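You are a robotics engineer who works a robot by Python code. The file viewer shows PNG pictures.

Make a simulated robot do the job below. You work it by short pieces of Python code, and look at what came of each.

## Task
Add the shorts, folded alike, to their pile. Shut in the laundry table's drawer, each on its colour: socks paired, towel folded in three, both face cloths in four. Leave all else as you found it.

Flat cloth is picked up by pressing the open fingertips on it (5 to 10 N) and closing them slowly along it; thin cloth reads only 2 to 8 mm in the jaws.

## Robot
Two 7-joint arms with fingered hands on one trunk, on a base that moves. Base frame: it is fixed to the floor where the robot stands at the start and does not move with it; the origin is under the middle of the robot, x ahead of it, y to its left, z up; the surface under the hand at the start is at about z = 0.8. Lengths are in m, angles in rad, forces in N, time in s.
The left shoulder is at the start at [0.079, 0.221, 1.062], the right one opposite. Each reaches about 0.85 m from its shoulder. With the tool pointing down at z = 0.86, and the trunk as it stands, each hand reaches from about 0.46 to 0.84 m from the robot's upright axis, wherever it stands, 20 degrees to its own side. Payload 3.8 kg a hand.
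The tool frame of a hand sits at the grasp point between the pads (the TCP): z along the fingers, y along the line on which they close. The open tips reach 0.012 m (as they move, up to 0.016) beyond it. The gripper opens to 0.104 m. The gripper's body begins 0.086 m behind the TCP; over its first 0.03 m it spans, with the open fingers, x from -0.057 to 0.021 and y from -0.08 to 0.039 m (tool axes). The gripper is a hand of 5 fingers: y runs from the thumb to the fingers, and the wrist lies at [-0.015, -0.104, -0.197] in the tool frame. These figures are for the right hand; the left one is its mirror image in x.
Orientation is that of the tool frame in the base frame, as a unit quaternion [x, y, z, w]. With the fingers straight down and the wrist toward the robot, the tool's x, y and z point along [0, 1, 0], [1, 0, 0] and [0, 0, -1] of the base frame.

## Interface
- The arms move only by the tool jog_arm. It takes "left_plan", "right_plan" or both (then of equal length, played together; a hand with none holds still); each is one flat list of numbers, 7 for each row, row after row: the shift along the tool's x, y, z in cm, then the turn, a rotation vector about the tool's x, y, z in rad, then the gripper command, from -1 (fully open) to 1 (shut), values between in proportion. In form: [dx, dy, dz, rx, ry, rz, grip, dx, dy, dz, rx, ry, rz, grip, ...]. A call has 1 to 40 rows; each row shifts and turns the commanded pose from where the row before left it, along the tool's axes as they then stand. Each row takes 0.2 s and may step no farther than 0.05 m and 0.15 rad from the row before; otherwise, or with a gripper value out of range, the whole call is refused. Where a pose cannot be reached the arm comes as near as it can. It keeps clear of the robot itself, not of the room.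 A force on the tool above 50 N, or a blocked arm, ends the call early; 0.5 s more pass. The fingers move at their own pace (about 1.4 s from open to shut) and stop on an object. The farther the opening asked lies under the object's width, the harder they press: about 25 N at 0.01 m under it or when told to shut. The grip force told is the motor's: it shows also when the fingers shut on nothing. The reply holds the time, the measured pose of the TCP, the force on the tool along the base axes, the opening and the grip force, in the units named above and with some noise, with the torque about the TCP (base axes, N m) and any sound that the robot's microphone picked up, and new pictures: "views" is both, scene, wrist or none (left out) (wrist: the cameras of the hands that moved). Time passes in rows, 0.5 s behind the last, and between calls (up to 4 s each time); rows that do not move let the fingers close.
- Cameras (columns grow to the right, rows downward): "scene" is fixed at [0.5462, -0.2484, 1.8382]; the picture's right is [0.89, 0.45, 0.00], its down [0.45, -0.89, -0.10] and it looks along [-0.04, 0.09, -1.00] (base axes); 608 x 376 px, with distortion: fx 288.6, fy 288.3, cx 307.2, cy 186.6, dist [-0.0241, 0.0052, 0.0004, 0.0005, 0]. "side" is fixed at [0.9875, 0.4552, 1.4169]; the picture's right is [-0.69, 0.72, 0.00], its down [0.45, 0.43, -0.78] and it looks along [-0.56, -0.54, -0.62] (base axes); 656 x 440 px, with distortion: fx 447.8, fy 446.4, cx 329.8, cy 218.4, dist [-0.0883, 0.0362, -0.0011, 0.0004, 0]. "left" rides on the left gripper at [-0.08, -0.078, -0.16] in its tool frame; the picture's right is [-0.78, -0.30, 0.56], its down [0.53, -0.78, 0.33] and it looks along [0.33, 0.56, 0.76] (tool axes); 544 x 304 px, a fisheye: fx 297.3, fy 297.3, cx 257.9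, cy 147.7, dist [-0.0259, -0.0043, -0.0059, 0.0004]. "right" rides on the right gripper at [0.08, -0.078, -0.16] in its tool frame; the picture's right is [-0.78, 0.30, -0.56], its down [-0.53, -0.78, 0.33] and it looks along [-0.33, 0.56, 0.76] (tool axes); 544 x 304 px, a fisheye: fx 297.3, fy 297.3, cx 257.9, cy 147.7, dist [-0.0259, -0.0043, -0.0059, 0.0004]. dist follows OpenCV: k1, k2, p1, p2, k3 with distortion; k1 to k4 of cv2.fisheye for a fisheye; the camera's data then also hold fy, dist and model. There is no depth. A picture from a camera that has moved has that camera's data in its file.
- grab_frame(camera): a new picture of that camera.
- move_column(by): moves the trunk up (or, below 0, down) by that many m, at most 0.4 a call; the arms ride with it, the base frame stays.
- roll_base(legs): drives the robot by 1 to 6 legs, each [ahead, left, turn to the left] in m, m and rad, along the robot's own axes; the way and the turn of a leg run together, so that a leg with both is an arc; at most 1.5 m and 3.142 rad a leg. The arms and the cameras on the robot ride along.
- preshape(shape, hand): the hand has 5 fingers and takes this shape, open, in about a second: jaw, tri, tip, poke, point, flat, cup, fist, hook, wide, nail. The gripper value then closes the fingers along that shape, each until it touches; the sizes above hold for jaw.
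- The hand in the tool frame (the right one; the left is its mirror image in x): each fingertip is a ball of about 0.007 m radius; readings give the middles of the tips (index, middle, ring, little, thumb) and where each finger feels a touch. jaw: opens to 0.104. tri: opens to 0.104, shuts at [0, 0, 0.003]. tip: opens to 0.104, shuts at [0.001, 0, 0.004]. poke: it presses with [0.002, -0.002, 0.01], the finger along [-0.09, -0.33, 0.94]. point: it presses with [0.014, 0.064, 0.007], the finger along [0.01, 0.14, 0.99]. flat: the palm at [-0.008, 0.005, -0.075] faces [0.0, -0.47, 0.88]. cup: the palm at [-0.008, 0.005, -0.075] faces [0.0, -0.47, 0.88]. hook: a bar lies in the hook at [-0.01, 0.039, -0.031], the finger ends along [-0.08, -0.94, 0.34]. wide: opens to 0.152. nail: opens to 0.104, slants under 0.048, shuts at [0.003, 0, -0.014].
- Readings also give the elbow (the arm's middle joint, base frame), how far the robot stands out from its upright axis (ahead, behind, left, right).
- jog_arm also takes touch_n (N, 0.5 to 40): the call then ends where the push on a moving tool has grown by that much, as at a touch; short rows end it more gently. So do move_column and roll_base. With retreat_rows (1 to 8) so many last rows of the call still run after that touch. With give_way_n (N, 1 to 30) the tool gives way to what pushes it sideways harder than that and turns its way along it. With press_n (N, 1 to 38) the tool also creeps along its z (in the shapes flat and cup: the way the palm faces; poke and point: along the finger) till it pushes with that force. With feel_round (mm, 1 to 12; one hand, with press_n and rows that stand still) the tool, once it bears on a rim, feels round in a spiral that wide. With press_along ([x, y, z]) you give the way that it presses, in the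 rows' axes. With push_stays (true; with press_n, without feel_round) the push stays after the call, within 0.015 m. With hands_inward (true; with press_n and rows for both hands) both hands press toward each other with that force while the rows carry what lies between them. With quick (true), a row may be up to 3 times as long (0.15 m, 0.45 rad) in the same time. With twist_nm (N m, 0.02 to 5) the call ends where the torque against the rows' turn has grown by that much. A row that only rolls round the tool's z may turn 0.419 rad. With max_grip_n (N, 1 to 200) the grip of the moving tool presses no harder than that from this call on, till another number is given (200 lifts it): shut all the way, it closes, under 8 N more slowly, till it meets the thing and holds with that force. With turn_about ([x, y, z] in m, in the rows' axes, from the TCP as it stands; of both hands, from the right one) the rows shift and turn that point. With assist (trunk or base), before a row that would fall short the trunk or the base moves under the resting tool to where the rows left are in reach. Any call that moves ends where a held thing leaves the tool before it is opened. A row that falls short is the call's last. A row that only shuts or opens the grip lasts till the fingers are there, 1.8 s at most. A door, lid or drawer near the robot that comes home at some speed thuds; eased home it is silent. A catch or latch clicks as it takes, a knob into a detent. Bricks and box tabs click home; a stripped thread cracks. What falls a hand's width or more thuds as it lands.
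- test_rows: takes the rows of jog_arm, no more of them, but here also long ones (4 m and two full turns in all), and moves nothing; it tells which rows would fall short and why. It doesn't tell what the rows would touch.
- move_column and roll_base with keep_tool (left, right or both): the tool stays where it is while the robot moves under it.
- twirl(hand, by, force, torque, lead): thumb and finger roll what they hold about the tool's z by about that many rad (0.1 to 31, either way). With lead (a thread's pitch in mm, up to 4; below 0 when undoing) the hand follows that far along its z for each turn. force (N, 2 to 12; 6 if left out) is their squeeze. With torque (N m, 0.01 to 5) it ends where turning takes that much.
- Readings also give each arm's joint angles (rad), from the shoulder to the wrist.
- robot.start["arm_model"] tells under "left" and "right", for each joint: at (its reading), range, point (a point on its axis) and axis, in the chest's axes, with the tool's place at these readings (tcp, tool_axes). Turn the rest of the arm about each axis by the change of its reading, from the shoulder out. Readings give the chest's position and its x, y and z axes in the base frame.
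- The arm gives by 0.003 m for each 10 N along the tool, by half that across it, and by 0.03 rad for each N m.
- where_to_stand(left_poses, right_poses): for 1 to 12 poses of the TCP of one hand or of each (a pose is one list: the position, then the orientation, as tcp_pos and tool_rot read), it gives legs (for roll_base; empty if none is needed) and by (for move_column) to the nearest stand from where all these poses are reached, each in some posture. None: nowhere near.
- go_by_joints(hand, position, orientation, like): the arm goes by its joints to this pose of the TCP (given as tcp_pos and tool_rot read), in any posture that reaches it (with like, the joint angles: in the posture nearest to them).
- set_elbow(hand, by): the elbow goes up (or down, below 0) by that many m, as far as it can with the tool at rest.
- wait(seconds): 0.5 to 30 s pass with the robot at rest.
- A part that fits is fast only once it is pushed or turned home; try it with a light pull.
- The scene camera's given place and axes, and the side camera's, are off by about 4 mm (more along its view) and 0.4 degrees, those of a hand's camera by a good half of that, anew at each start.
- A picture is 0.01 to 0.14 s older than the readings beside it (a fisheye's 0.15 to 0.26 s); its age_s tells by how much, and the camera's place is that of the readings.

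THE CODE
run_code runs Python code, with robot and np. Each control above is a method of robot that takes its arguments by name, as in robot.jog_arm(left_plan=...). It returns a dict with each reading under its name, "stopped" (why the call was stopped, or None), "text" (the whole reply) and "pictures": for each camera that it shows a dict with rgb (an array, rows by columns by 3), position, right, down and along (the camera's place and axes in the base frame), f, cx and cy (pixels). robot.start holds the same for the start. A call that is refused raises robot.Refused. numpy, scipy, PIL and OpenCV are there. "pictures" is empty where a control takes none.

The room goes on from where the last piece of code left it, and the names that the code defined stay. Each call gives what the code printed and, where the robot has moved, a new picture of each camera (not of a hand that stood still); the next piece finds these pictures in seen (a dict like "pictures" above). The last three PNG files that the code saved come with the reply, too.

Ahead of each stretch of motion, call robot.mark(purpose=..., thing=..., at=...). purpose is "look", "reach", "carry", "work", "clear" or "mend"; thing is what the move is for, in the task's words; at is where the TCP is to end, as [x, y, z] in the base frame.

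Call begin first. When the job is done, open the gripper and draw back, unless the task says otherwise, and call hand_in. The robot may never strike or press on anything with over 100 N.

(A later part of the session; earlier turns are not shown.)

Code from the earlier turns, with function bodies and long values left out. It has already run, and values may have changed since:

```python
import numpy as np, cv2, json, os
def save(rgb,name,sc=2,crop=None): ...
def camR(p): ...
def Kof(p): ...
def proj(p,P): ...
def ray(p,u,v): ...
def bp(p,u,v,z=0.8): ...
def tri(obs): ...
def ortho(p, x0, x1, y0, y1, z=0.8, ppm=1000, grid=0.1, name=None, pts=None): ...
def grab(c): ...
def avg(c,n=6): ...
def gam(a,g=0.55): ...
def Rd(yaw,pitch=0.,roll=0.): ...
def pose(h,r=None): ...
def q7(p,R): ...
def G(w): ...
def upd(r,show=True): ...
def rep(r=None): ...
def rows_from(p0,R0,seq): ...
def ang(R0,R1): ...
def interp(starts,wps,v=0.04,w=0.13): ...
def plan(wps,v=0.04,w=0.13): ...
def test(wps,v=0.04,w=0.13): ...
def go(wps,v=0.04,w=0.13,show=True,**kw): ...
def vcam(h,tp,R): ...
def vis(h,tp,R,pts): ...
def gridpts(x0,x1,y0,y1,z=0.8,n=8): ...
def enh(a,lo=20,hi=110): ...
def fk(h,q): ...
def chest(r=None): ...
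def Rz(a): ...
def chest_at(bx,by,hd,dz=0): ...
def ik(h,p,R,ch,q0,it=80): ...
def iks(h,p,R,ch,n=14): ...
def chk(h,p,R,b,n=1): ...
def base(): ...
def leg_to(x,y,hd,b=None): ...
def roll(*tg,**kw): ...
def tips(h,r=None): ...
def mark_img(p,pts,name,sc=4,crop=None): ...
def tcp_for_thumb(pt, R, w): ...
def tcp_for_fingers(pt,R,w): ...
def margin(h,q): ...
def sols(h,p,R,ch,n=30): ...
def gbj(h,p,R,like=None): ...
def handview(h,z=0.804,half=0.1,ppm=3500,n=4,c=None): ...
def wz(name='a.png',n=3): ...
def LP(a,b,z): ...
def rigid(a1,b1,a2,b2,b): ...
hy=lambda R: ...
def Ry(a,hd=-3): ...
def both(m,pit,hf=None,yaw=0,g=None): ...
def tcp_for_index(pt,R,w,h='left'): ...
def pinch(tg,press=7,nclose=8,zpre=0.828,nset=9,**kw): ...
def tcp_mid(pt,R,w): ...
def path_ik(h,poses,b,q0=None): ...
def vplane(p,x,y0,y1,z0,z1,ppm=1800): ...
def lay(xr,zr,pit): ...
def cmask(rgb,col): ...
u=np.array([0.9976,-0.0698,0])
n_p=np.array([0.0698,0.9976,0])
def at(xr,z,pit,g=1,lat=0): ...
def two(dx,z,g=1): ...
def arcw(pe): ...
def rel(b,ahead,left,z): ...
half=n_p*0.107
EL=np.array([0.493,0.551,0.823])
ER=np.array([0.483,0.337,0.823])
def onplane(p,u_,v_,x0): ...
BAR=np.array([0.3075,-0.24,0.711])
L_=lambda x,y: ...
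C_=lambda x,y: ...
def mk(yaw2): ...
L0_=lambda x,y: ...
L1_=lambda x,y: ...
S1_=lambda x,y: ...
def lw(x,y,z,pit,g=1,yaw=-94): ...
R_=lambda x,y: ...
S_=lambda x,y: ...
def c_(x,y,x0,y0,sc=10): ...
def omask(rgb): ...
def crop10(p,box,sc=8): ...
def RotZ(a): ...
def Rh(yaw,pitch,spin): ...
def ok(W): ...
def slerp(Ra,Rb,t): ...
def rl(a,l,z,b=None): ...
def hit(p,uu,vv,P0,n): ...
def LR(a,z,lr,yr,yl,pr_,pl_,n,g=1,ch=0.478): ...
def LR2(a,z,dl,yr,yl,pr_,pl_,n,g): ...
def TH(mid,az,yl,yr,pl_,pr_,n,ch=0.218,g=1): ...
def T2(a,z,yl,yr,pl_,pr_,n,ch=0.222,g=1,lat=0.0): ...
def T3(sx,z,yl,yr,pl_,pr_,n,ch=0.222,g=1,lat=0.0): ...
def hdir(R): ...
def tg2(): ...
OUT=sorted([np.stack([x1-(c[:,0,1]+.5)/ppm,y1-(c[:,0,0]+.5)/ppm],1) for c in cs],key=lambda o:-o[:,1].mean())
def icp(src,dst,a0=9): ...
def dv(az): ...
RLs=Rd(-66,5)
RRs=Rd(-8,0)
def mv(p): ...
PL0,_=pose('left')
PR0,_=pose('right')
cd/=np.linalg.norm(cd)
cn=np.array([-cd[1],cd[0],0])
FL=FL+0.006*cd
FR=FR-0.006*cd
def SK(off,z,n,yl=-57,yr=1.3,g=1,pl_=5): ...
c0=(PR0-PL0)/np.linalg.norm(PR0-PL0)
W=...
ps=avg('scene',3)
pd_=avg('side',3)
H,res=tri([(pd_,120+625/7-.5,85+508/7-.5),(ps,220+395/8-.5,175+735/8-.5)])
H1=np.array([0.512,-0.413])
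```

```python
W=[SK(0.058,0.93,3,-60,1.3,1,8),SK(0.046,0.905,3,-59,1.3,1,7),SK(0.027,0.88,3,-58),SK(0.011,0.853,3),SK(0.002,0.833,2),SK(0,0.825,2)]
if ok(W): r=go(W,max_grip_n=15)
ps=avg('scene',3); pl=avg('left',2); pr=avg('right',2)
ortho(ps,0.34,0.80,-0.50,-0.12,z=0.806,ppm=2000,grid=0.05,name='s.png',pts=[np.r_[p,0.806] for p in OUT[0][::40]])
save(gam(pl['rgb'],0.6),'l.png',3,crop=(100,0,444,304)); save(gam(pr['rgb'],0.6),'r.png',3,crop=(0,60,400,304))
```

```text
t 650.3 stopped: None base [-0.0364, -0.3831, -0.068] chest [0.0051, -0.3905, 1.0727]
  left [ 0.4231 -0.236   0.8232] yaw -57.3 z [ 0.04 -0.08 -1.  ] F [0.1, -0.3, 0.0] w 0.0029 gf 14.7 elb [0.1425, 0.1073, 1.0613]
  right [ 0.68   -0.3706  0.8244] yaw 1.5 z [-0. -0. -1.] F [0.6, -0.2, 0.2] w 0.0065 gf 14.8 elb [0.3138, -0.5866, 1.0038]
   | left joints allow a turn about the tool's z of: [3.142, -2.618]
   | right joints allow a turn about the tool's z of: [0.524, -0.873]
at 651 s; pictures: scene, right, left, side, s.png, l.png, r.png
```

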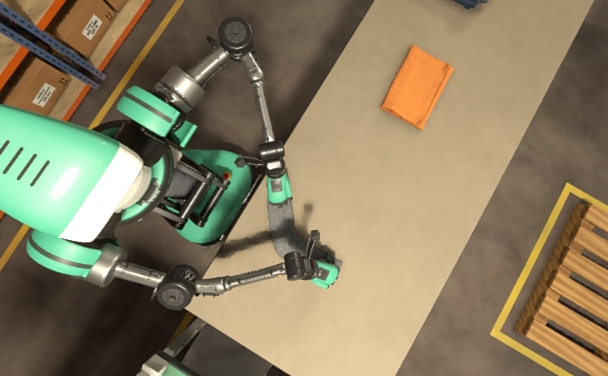

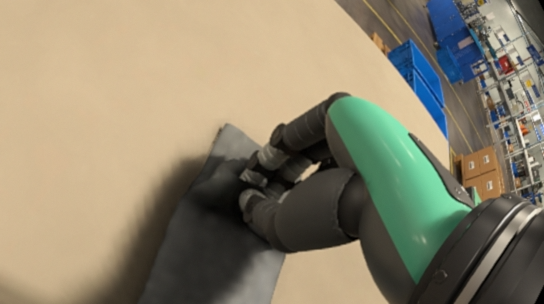

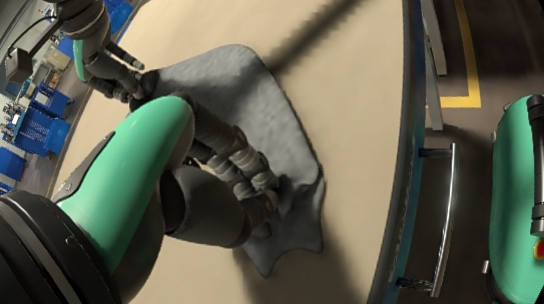

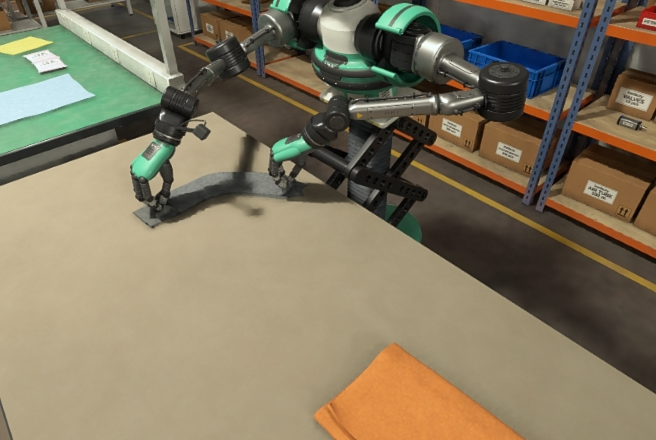

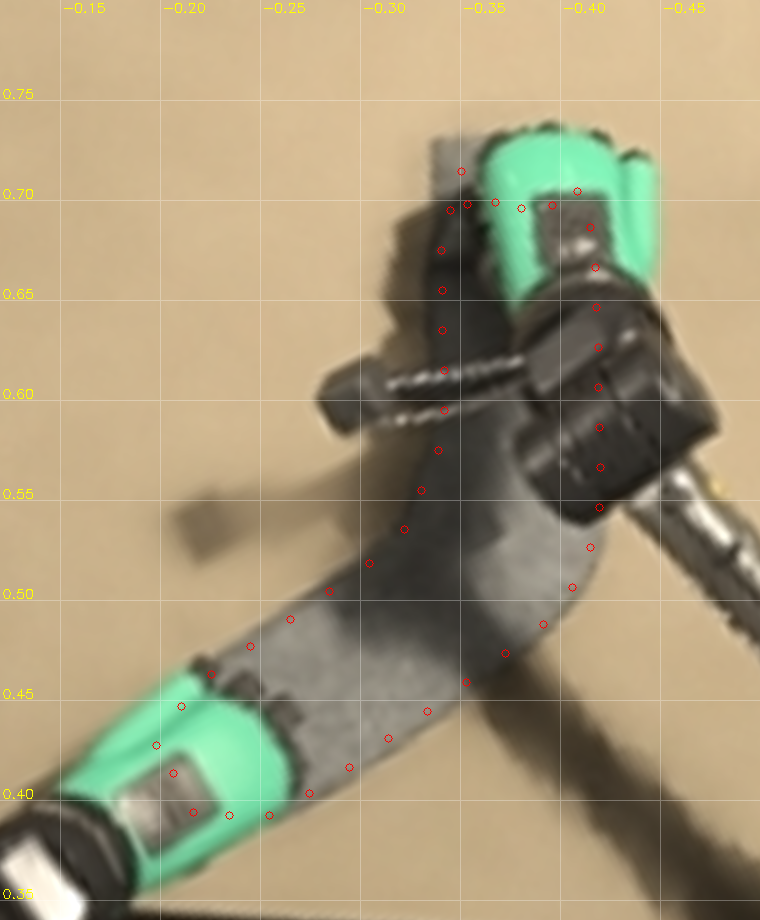

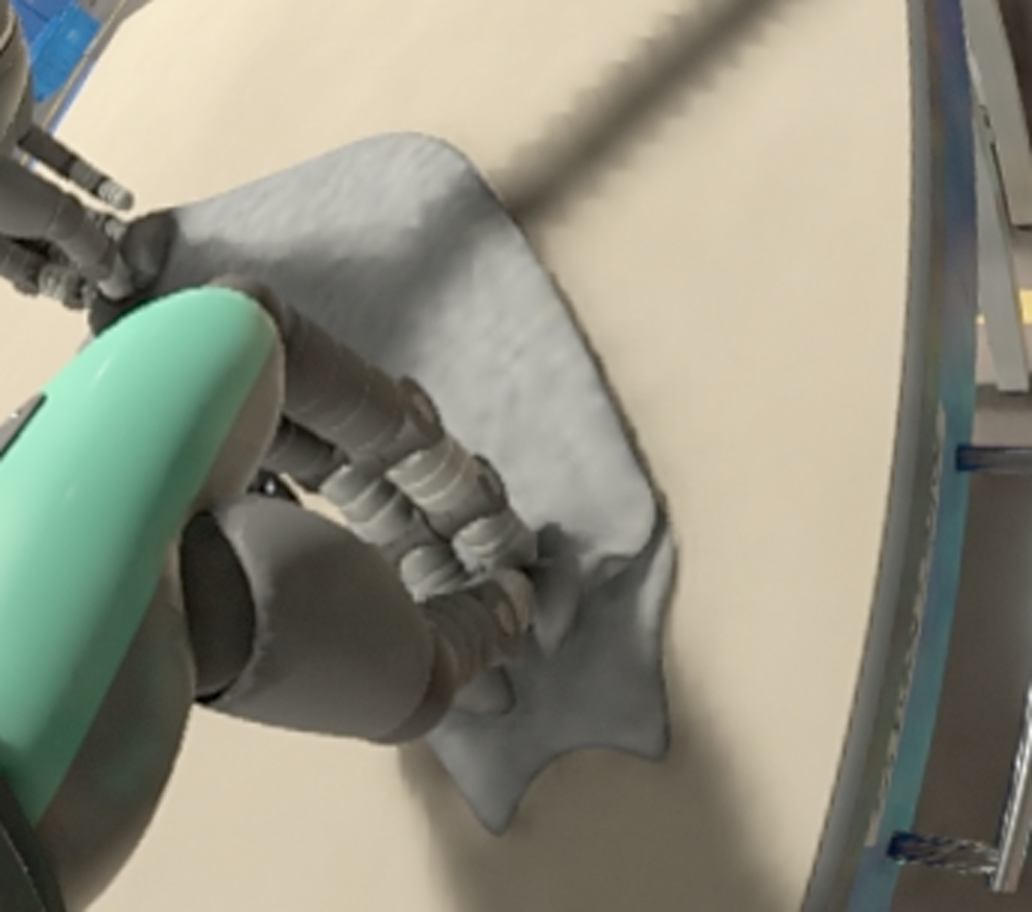

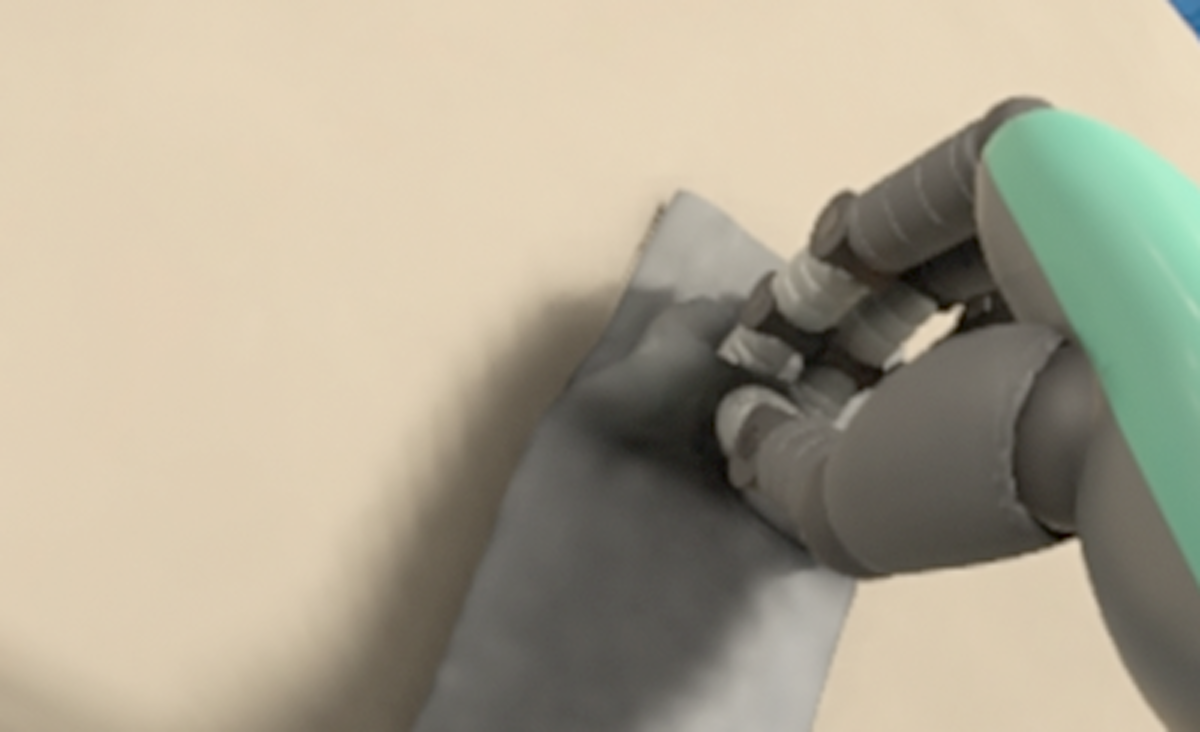

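```python
PL,RLc=pose('left'); PR,RRc=pose('right')
W=[{'left':(PL-0.018*hdir(RLc)+[0,0,0.005],RLc,G(0.045)),'right':(PR+0.02*hdir(RRc)+[0,0,0.004],Rd(1.3,3),G(0.045)),'n':4},
   {'left':(PL-0.026*hdir(RLc)+[0,0,0.055],RLc,G(0.045)),'right':(PR+0.026*hdir(RRc)+[0,0,0.055],Rd(1.3,8),G(0.045)),'n':3}]
robot.mark(purpose='clear',thing='socks',at=(PL+[0,0,0.055]).tolist())
if ok(W): r=go(W)
pl=avg('left',3); pr=avg('right',3); pd_=avg('side',3)
save(gam(pl['rgb'],0.6),'l.png',3,crop=(100,0,444,304)); save(gam(pr['rgb'],0.6),'r.png',3,crop=(0,60,400,304))
save(gam(pd_['rgb'],0.7),'d.png',7,crop=(120,140,320,240))
```

```text
t 653.2 stopped: None base [-0.0364, -0.3831, -0.068] chest [0.0049, -0.3906, 1.0723]
  left [ 0.4085 -0.2148  0.8805] yaw -57.3 z [ 0.04 -0.07 -1.  ] F [0.3, 0.0, 0.4] w 0.0444 gf 0.1 elb [0.1091, 0.1159, 1.0624]
  right [ 0.7046 -0.3727  0.8824] yaw 1.1 z [ 0.14 -0.   -0.99] F [0.6, 0.0, 0.2] w 0.0446 gf 0.1 elb [0.3214, -0.5975, 1.05]
   | left joints allow a turn about the tool's z of: [3.142, -0.524]
   | right joints allow a turn about the tool's z of: [0.524, -0.873]
at 653 s; pictures: scene, right, left, side, l.png, r.png, d.png
```

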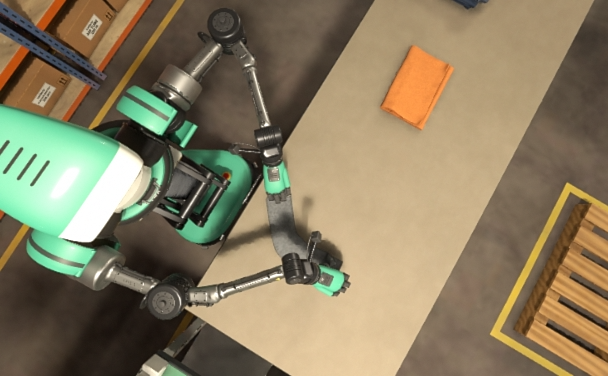

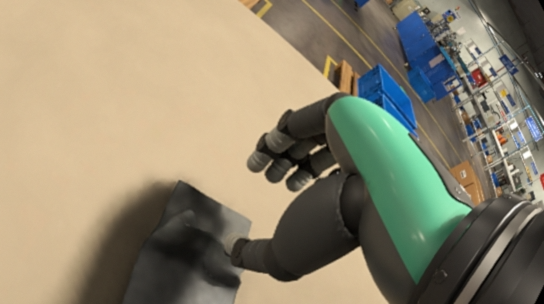

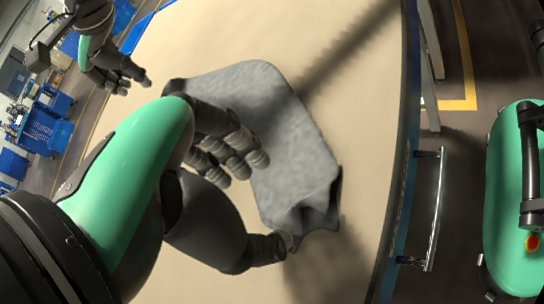

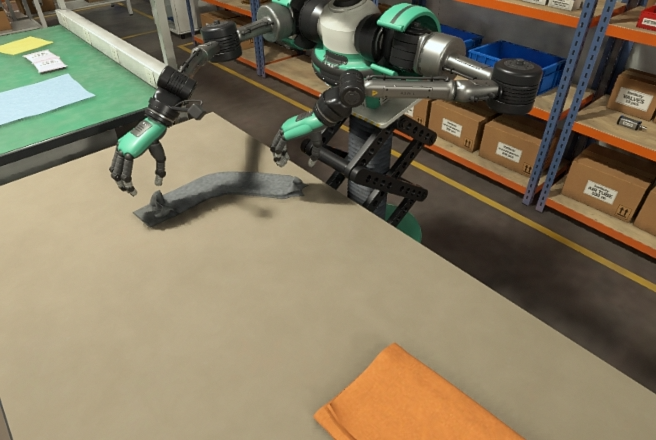

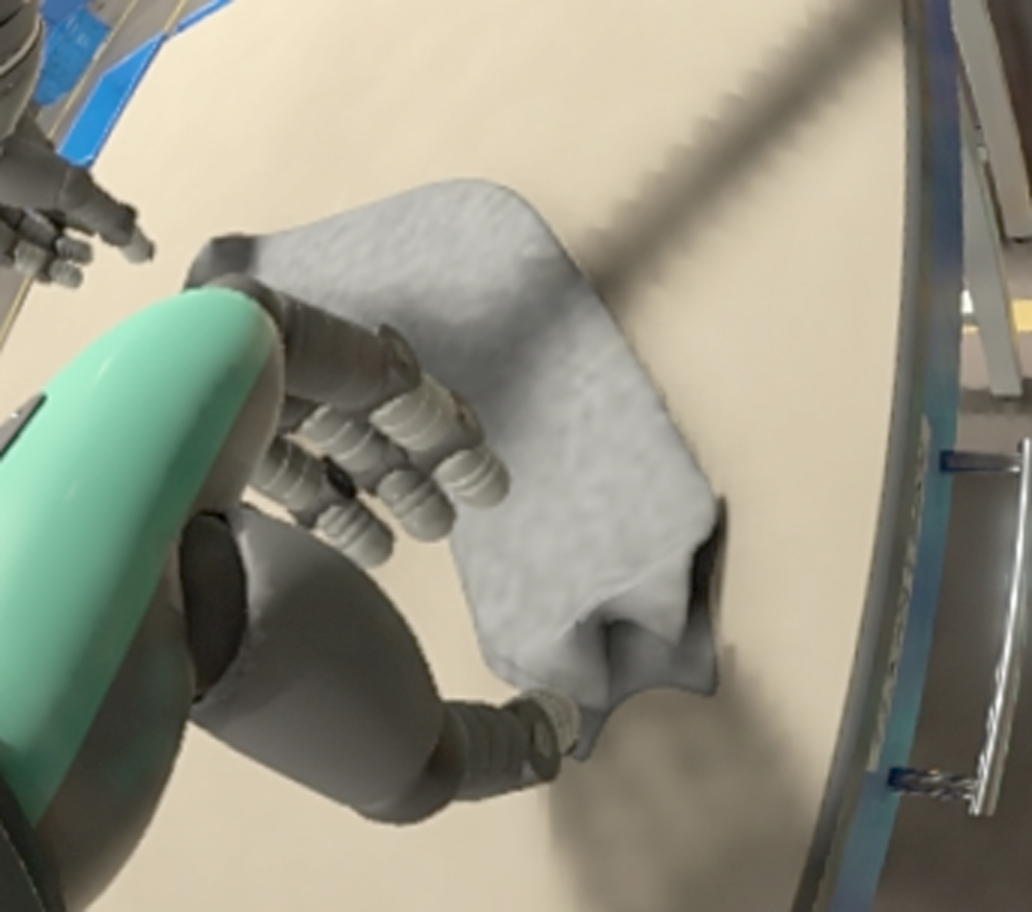

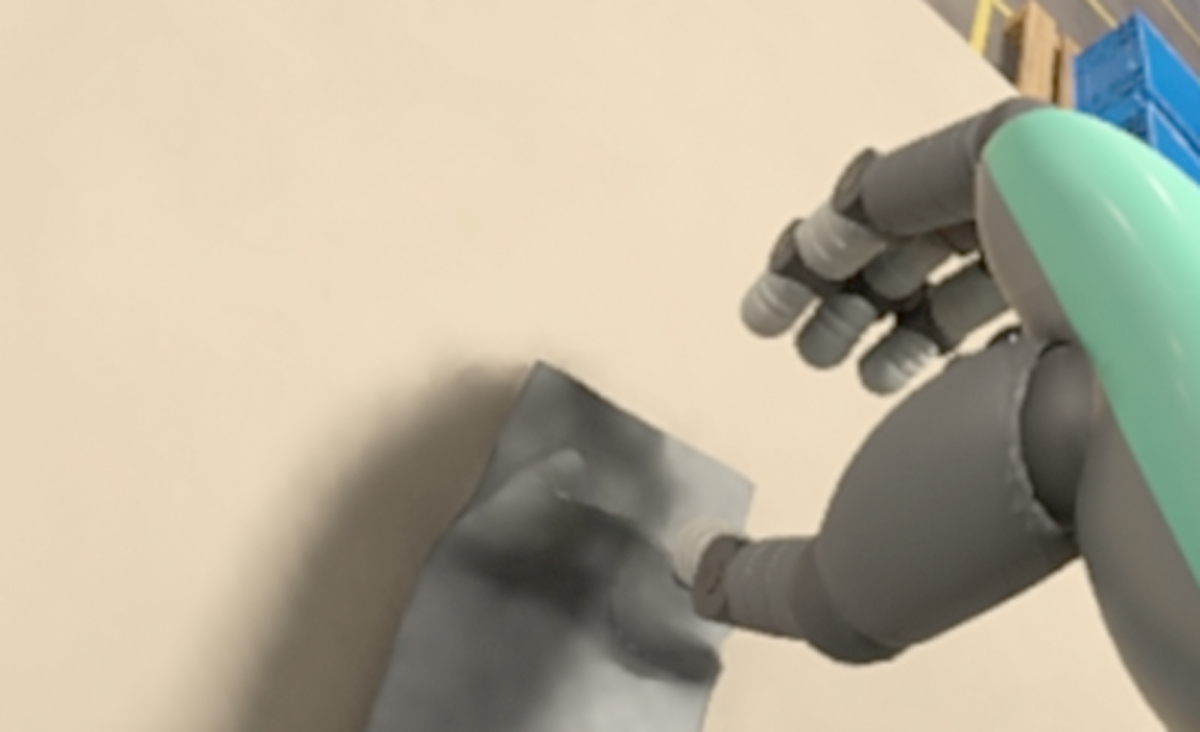

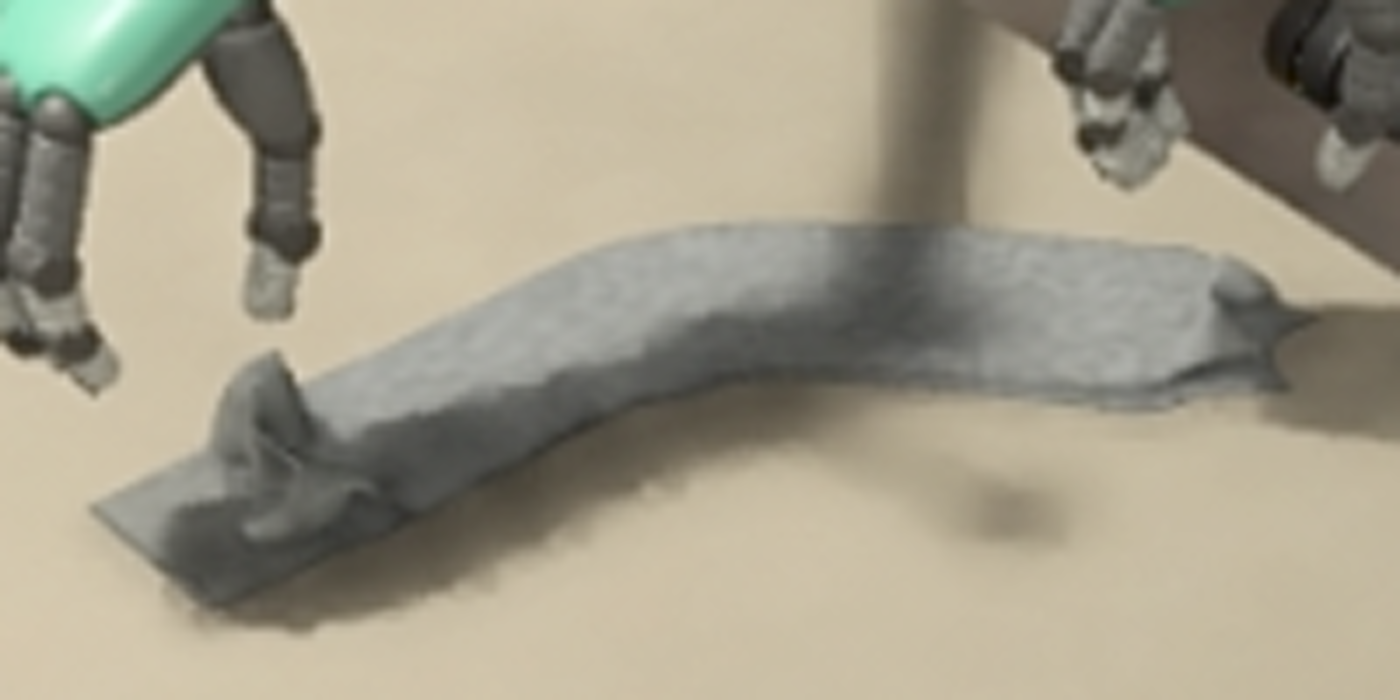

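```python
pl=avg('left',3); pr=avg('right',5); pd_=avg('side',5)
save(gam(pl['rgb'],0.6),'l.png',7,crop=(240,140,380,270)); save(gam(pr['rgb'],0.45),'r.png',8,crop=(110,165,270,304))
save(gam(pd_['rgb'],0.6),'d.png',14,crop=(125,180,205,235))
```

```text
at 653 s; pictures: l.png, r.png, d.png
```

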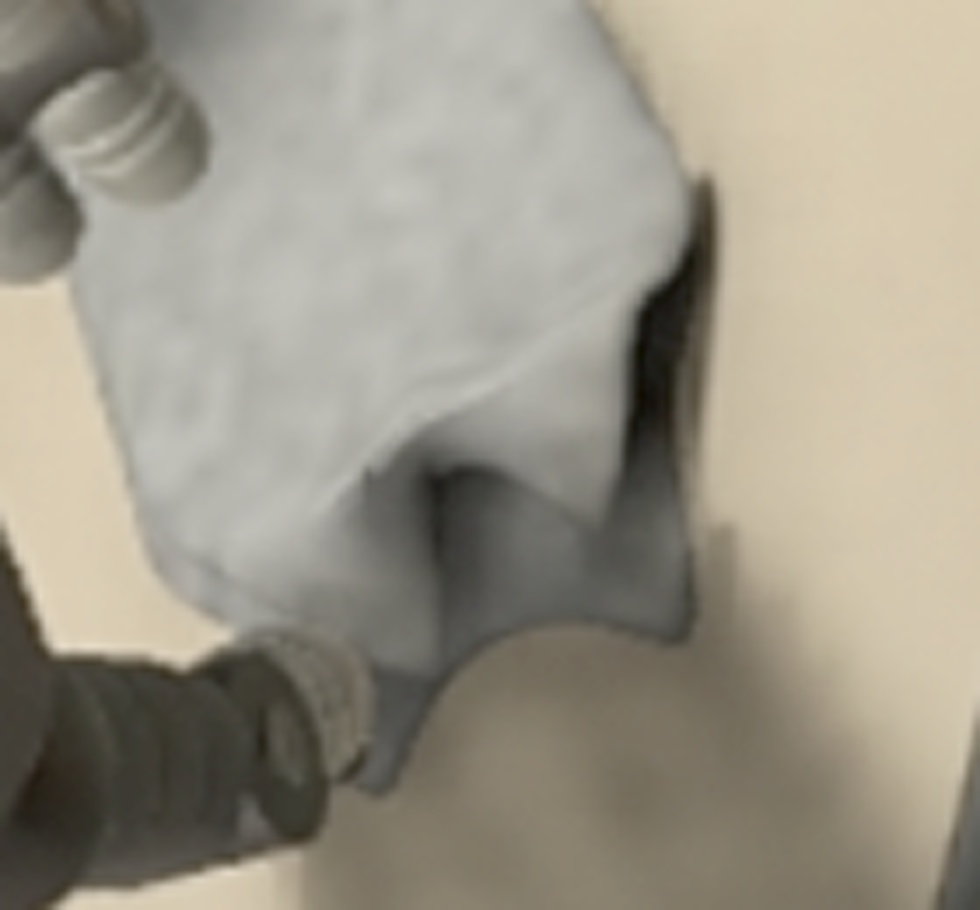

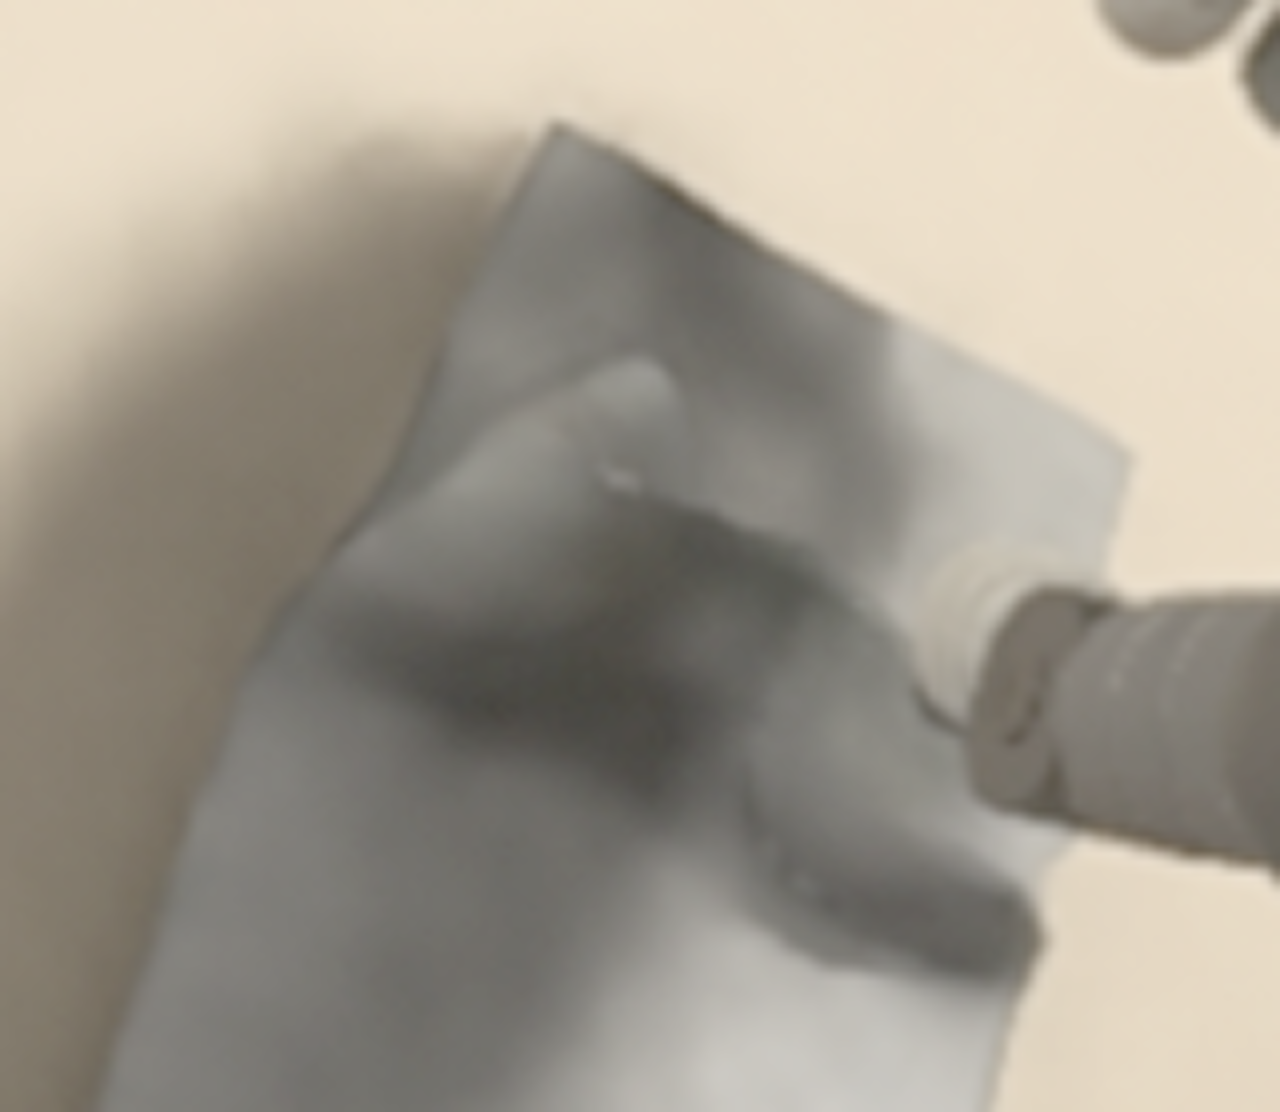

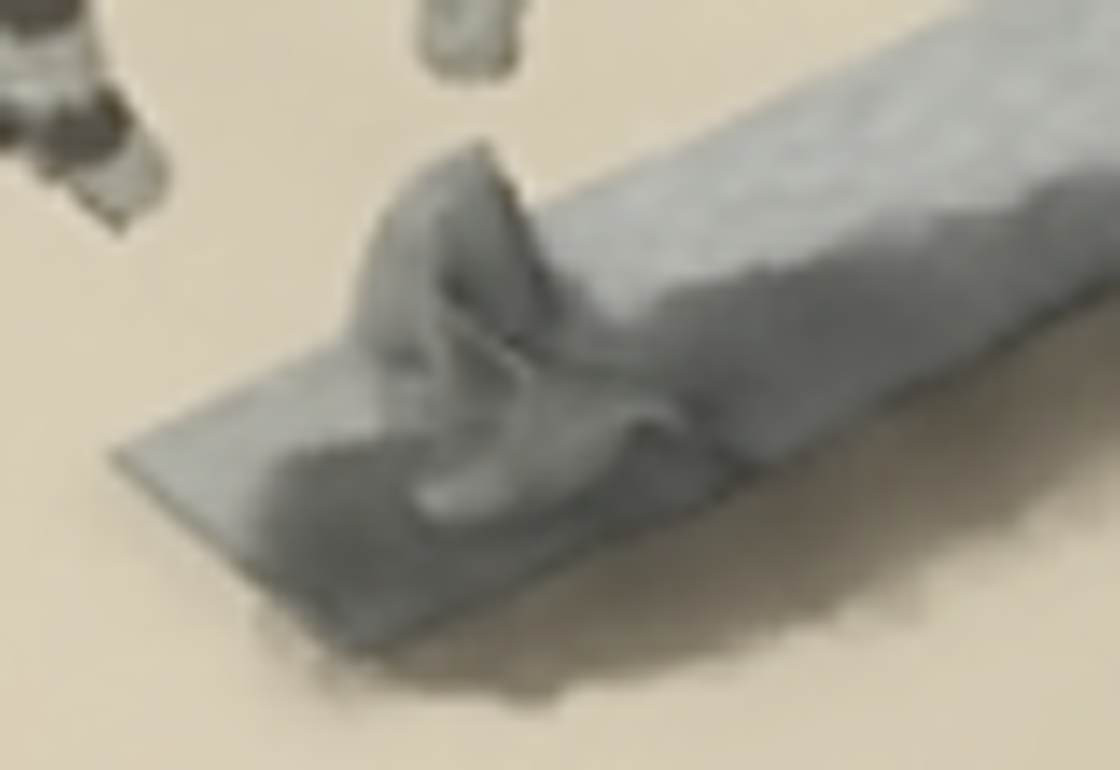

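```python
Tt=np.array([0.626,-0.378]); Ff=np.array([0.404,-0.207])+0.078*dv(-56.5)
def spread(wr,wl,dz=0.0,n=2):
    dr=wr+0.016; pr_=np.degrees(np.arcsin(min(0.0062/dr,0.25))); Rr=Rd(1.3,pr_)
    pR=np.r_[Tt,0.809+0.007]-Rr@np.array([0,-(wr/2+0.008),0.003])+[0,0,dz]
    dl=wl+0.016; pl_=-np.degrees(np.arcsin(min(0.0035/dl,0.15))); Rl=Rd(-57,pl_)
    pL=np.r_[Ff,0.809+0.007]-Rl@np.array([0.002,(wl/2+0.007),0.004])+[0,0,dz]
    return {'left':(pL,Rl,G(wl)),'right':(pR,Rr,G(wr)),'n':n}
Wa=[spread(0.008,0.008,0.03,4),spread(0.008,0.008,0.003,3)]
Wb=[spread(0.008,0.008,0,4)]+[spread(a,b_,0,2) for a,b_ in [(0.025,0.02),(0.045,0.035),(0.065,0.05),(0.085,0.065),(0.102,0.08)]]
if ok(Wa+Wb):
    robot.mark(purpose='work',thing='socks (smooth the ends)',at=Wb[-1]['right'][0].tolist())
    r=go(Wa)
    r=go(Wb,press_n=3)
    r=go([spread(0.102,0.08,0.05,3)])
pl=avg('left',3); pr=avg('right',3); pd_=avg('side',4)
save(gam(pl['rgb'],0.6),'l.png',3,crop=(100,0,444,304)); save(gam(pr['rgb'],0.55),'r.png',3,crop=(0,60,400,304))
save(gam(pd_['rgb'],0.7),'d.png',7,crop=(120,140,320,240))
```

```text
t 655.1 stopped: None base [-0.0363, -0.3831, -0.068] chest [0.0052, -0.3905, 1.0726]
  left [ 0.4385 -0.2643  0.8218] yaw -56.9 z [-0.08  0.12 -0.99] F [-0.5, -0.6, 0.7] w 0.0067 gf 0.1 elb [0.2206, 0.0739, 1.0736]
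  right [ 0.6388 -0.3746  0.8222] yaw 1.2 z [ 0.25  0.01 -0.97] F [0.4, 0.1, 0.0] w 0.0089 gf 0.0 elb [0.3112, -0.6718, 1.0146]
   | left joints allow a turn about the tool's z of: [2.269, -2.269]
   | right joints allow a turn about the tool's z of: [1.222, -1.745]
t 658.5 stopped: None base [-0.0364, -0.3831, -0.068] chest [0.0048, -0.3903, 1.0726]
  left [ 0.4196 -0.233   0.8153] yaw -56.9 z [-0.02  0.03 -1.  ] F [-0.1, 0.6, 1.2] w 0.0839 gf 0.0 elb [0.1645, 0.1007, 1.0635]
  right [ 0.6854 -0.377   0.8156] yaw 1.5 z [ 0.06 -0.   -1.  ] F [0.5, 0.6, 0.8] w 0.0961 gf 0.1 elb [0.3175, -0.6092, 1.0204]
   | left joints allow a turn about the tool's z of: [3.142, -2.618]
   | right joints allow a turn about the tool's z of: [0.524, -0.873]
t 659.8 stopped: None base [-0.0364, -0.3831, -0.068] chest [0.0053, -0.3904, 1.0725]
  left [ 0.4226 -0.2342  0.8707] yaw -56.8 z [-0.02  0.03 -1.  ] F [-1.1, 0.7, 0.1] w 0.0812 gf 0.1 elb [0.1617, 0.1041, 1.0732]
  right [ 0.6842 -0.3781  0.8735] yaw 1.2 z [ 0.06  0.   -1.  ] F [0.5, 1.3, -0.1] w 0.0986 gf 0.1 elb [0.321, -0.6108, 1.0451]
   | left joints allow a turn about the tool's z of: [3.142, -2.967]
   | right joints allow a turn about the tool's z of: [0.524, -0.873]
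at 660 s; pictures: scene, right, left, side, l.png, r.png, d.png
```

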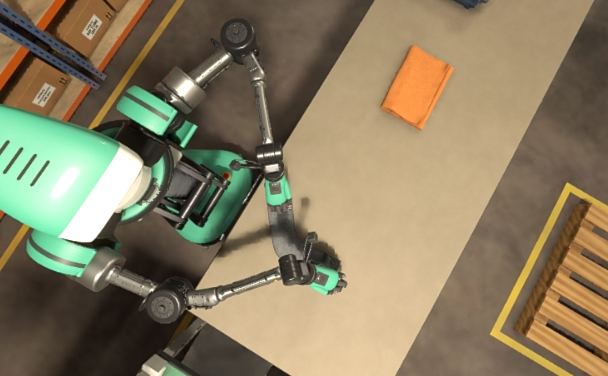

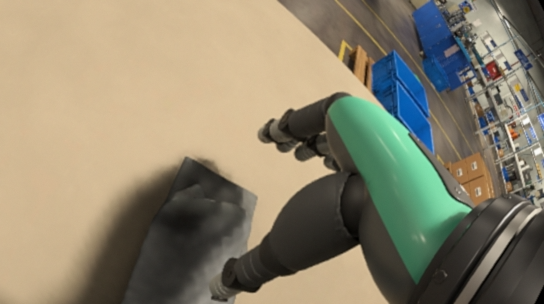

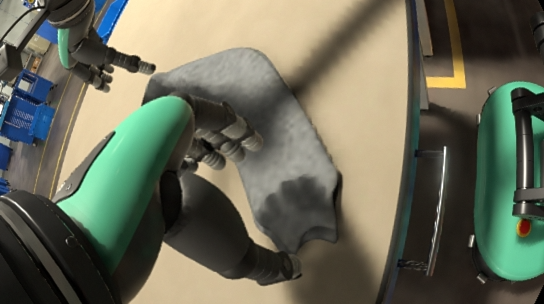

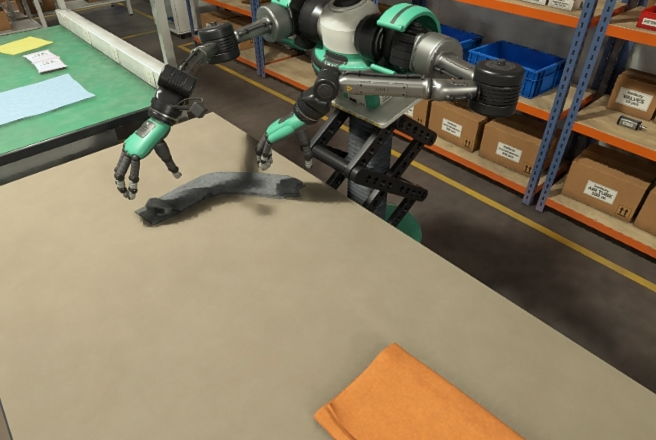

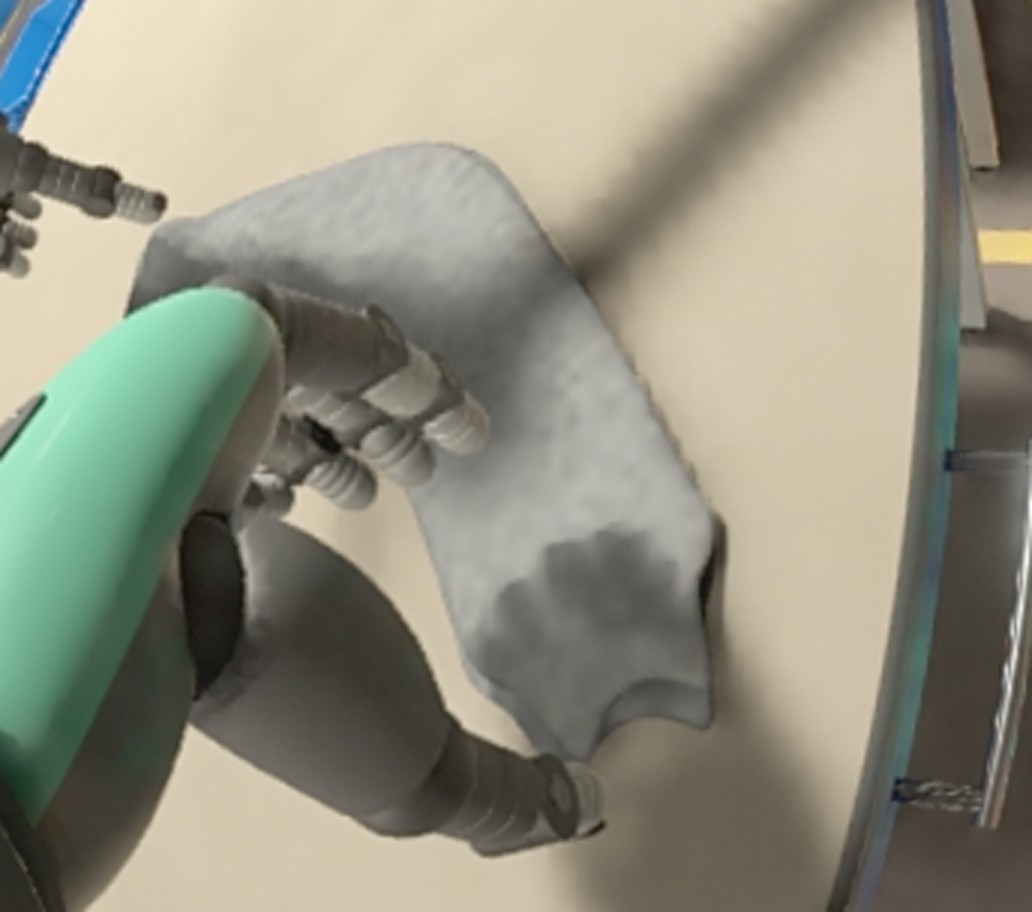

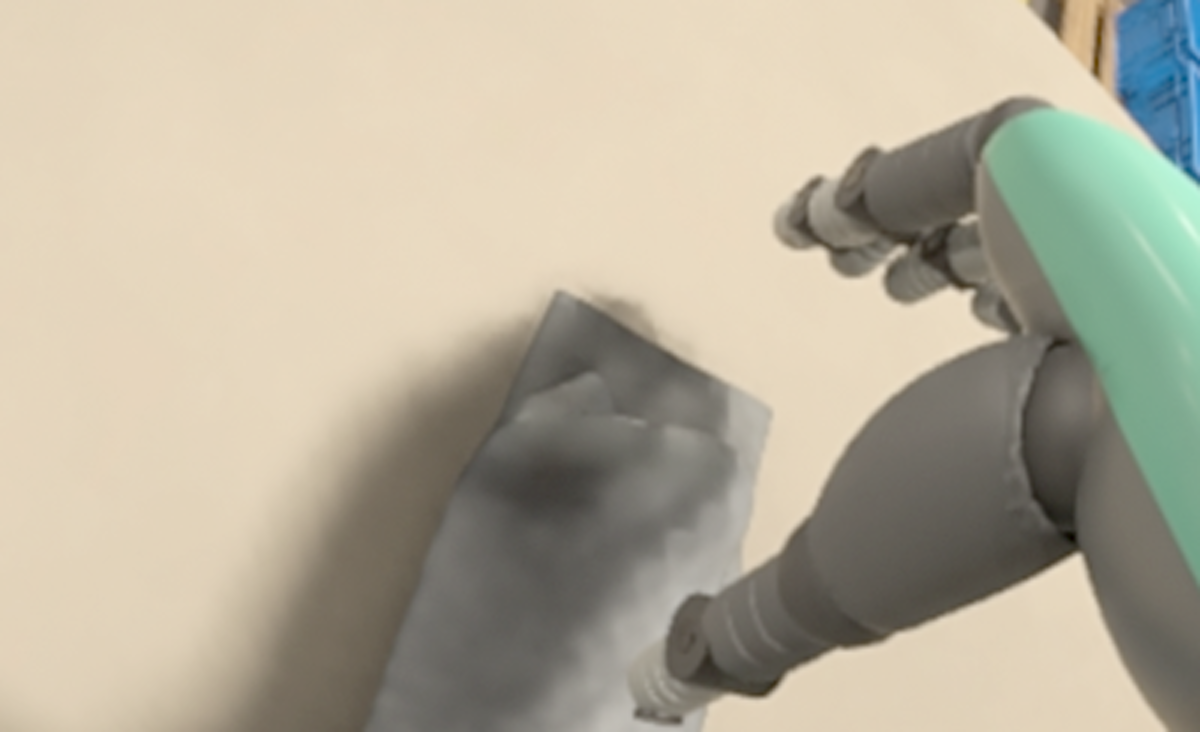

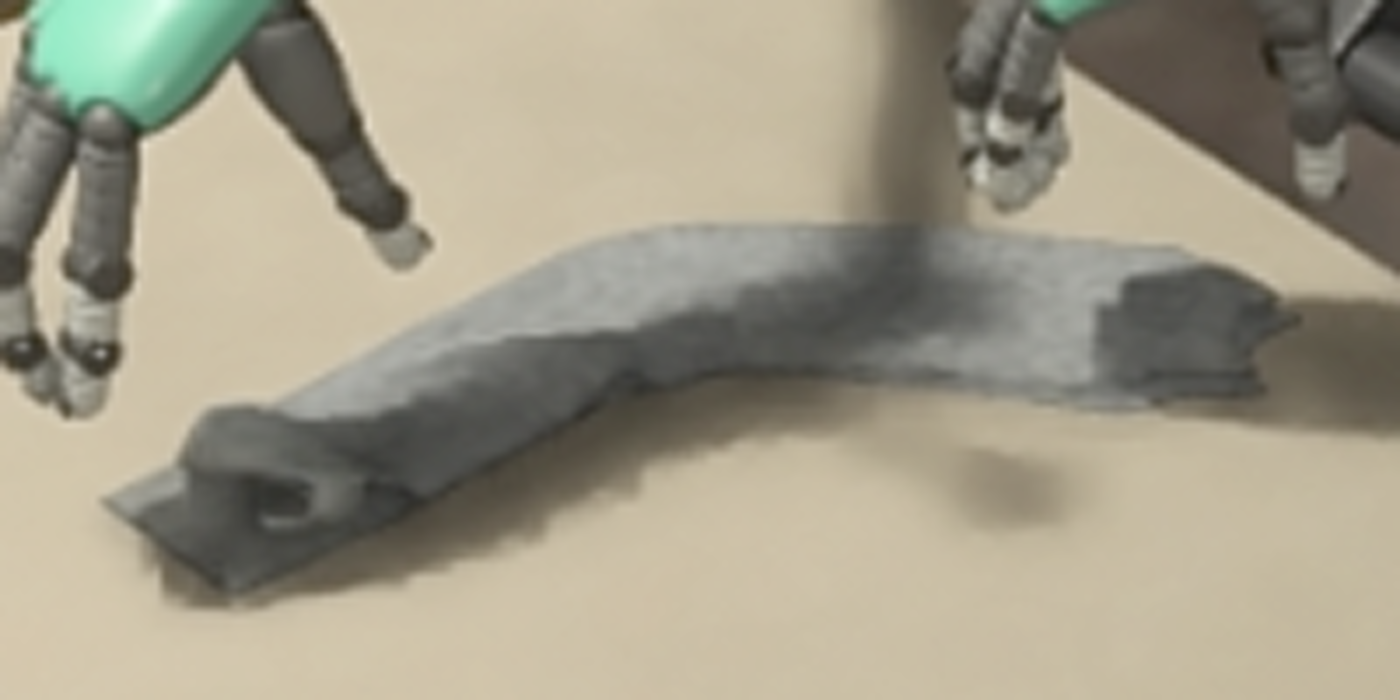

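```python
cands=[k for k,v in globals().items() if isinstance(v,dict) and 'rgb' in v]
print(cands)
print(half, EL, ER)
p0=robot.start['pictures']['scene']
ortho(p0,0.25,1.2,-0.8,1.15,z=0.803,ppm=800,grid=0.1,name='s.png');
import os; print(os.listdir('.'))
```

```text
['p', 'sc0', 'sd0', 'r0', 'l0', 'l1', 'sc1', 'sd1', 'r1', 'l2', 'sd2', 'sc2', 'l3', 'r3', 'pl', 'pr', 'sc', 'r4', 'l4', 'sc4', 'l5', 'r3b', 'sd', 'll', 'rr', 'p2', 'ps', 'pc', 'pr2', 'pl2', 'pl0', 'pd_']
[0.0075 0.1067 0.    ] [0.493 0.551 0.823] [0.483 0.337 0.823]
['now.json', '.link', 'r.png', '.new', 'a.png', '.mark', 'c.png', 's.png', 'scene.png', '.shown', 'o1.png', 'd.png', 'l.png', 'printed.txt', 'o2.png', 'pics', 'side.png', 'b.png']
at 660 s; pictures: s.png
```

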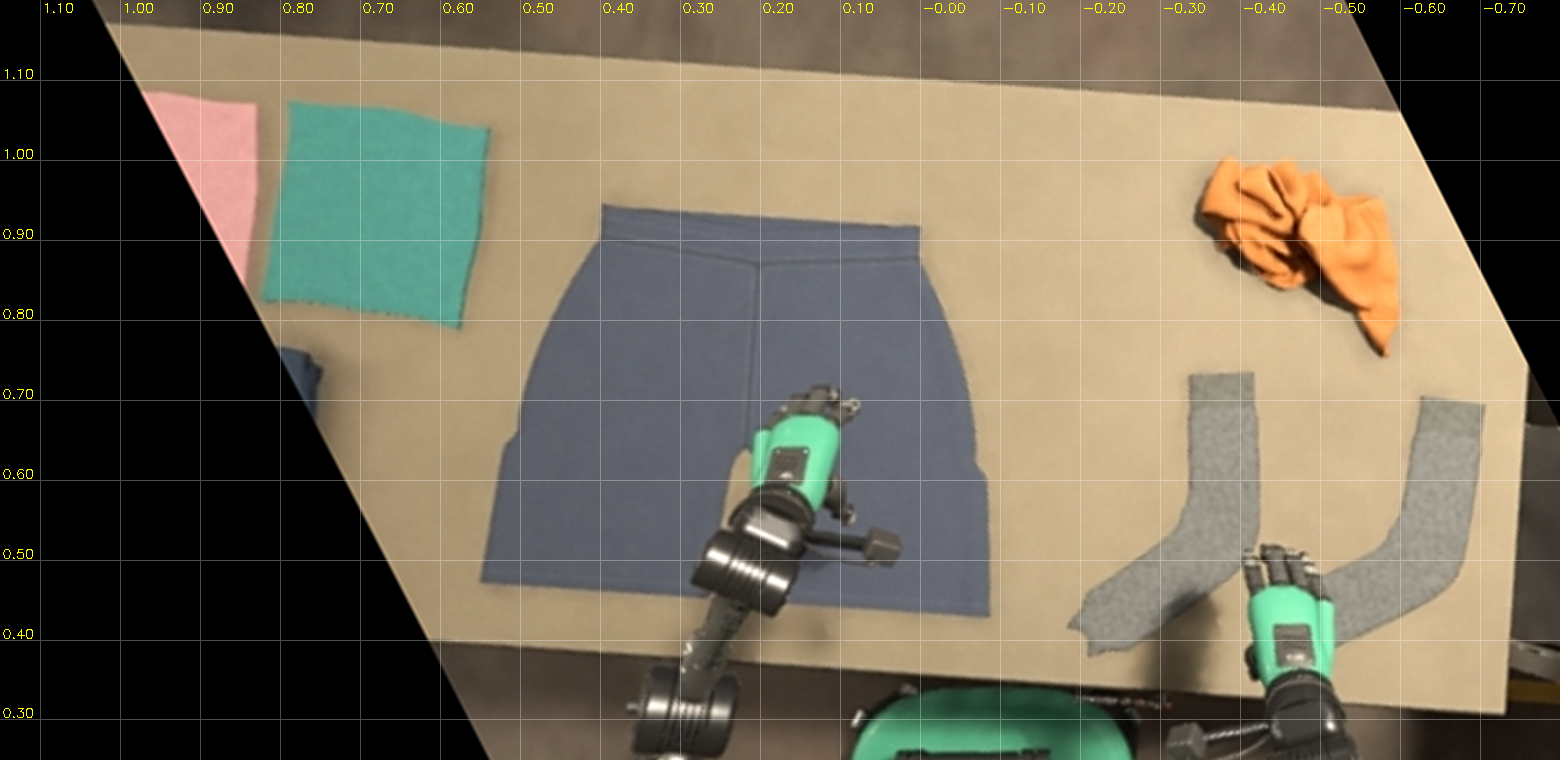

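```python
ps=avg('scene',4)
ortho(ps,0.34,0.80,-0.50,-0.12,z=0.808,ppm=2000,grid=0.05,name='s.png',pts=[np.r_[p,0.808] for p in OUT[0][::40]])
b=base(); bT=(b[0],b[1],np.degrees(b[2]))
Hc=np.array([0.531,-0.364])
for yaw in (-28,-20):
    path_ik('right',[(np.r_[Hc,0.86],Rd(yaw,0)),(np.r_[Hc,0.815],Rd(yaw,0)),(np.r_[Hc,0.95],Rd(yaw+10,10)),(np.r_[Hc+[0,-0.08],1.08],Rd(0,25))],bT)
print(BAR)
bD=(-0.462,-0.343,-4)
print((BAR[:2]-bD[:2])@u[:2],(BAR[:2]-bD[:2])@n_p[:2])
RH=Rd(-4,70)
path_ik('left',[(rl(0.50,0.25,0.9,bD),Rd(-30,20)),(rl(0.62,0.18,0.78,bD),Rd(-12,55)),(BAR-0.05*RH[:,2],RH),(BAR+0.006*RH[:,2],RH),(BAR-0.2*u,RH),(BAR-0.35*u,RH)],bD)
```

```text
right [ 0.531 -0.364  0.86 ] [ 1.68  0.13 -1.44  1.52  0.79 -1.79  1.69] err 0.000 m 0.21 [ 0.32 -0.64  1.03]
   right [ 0.531 -0.364  0.815] [ 1.62  0.13 -1.5   1.51  0.73 -1.73  1.72] err 0.000 m 0.28 [ 0.32 -0.64  1.01]
   right [ 0.531 -0.364  0.95 ] [ 1.83  0.18 -1.4   1.66  0.77 -1.81  1.56] err 0.000 m 0.20 [ 0.32 -0.65  1.07]
   right [ 0.531 -0.444  1.08 ] [ 1.96  0.57 -1.26  1.99  0.8  -1.58  1.23] err 0.000 m 0.43 [ 0.28 -0.76  1.11]
   right [ 0.531 -0.364  0.86 ] [ 1.68  0.18 -1.44  1.58  0.79 -1.71  1.58] err 0.000 m 0.30 [ 0.32 -0.65  1.03]
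   right [ 0.531 -0.364  0.815] [ 1.62  0.18 -1.5   1.56  0.73 -1.65  1.62] err 0.000 m 0.36 [ 0.31 -0.65  1.01]
   right [ 0.531 -0.364  0.95 ] [ 1.82  0.24 -1.4   1.73  0.78 -1.71  1.46] err 0.000 m 0.30 [ 0.32 -0.67  1.07]
   right [ 0.531 -0.444  1.08 ] [ 1.96  0.57 -1.26  1.99  0.8  -1.58  1.23] err 0.000 m 0.43 [ 0.28 -0.76  1.11]
[ 0.3075 -0.24    0.711 ]
0.7604638000000001 0.15646390000000004
   left [ 0.054 -0.128  0.9  ] [ 1.93  1.67 -1.72  2.33  1.22 -0.59  0.38] err 0.000 m 0.18 [-0.35  0.16  1.06]
   left [ 0.169 -0.207  0.78 ] [ 1.41  1.01 -1.88  1.9  -0.87 -1.03  2.22] err 0.000 m 0.61 [-0.19  0.09  0.98]
   left [ 0.261 -0.237  0.728] [ 1.24  0.51 -1.84  1.16 -1.04 -1.24  2.49] err 0.000 m 0.52 [-0.14 -0.03  0.91]
   left [ 0.313 -0.24   0.709] [ 1.22  0.27 -1.85  0.68 -1.08 -1.12  2.7 ] err 0.000 m 0.30 [-0.13 -0.1   0.89]
   left [ 0.108 -0.226  0.711] [ 1.12  0.74 -1.93  1.66 -1.16 -1.55  2.3 ] err 0.000 m 0.45 [-0.18  0.04  0.9 ]
   left [-0.042 -0.216  0.711] [ 0.96  0.85 -2.08  1.94 -1.38 -1.84  2.14] err 0.000 m 0.17 [-0.22  0.06  0.89]
at 660 s; pictures: s.png
```

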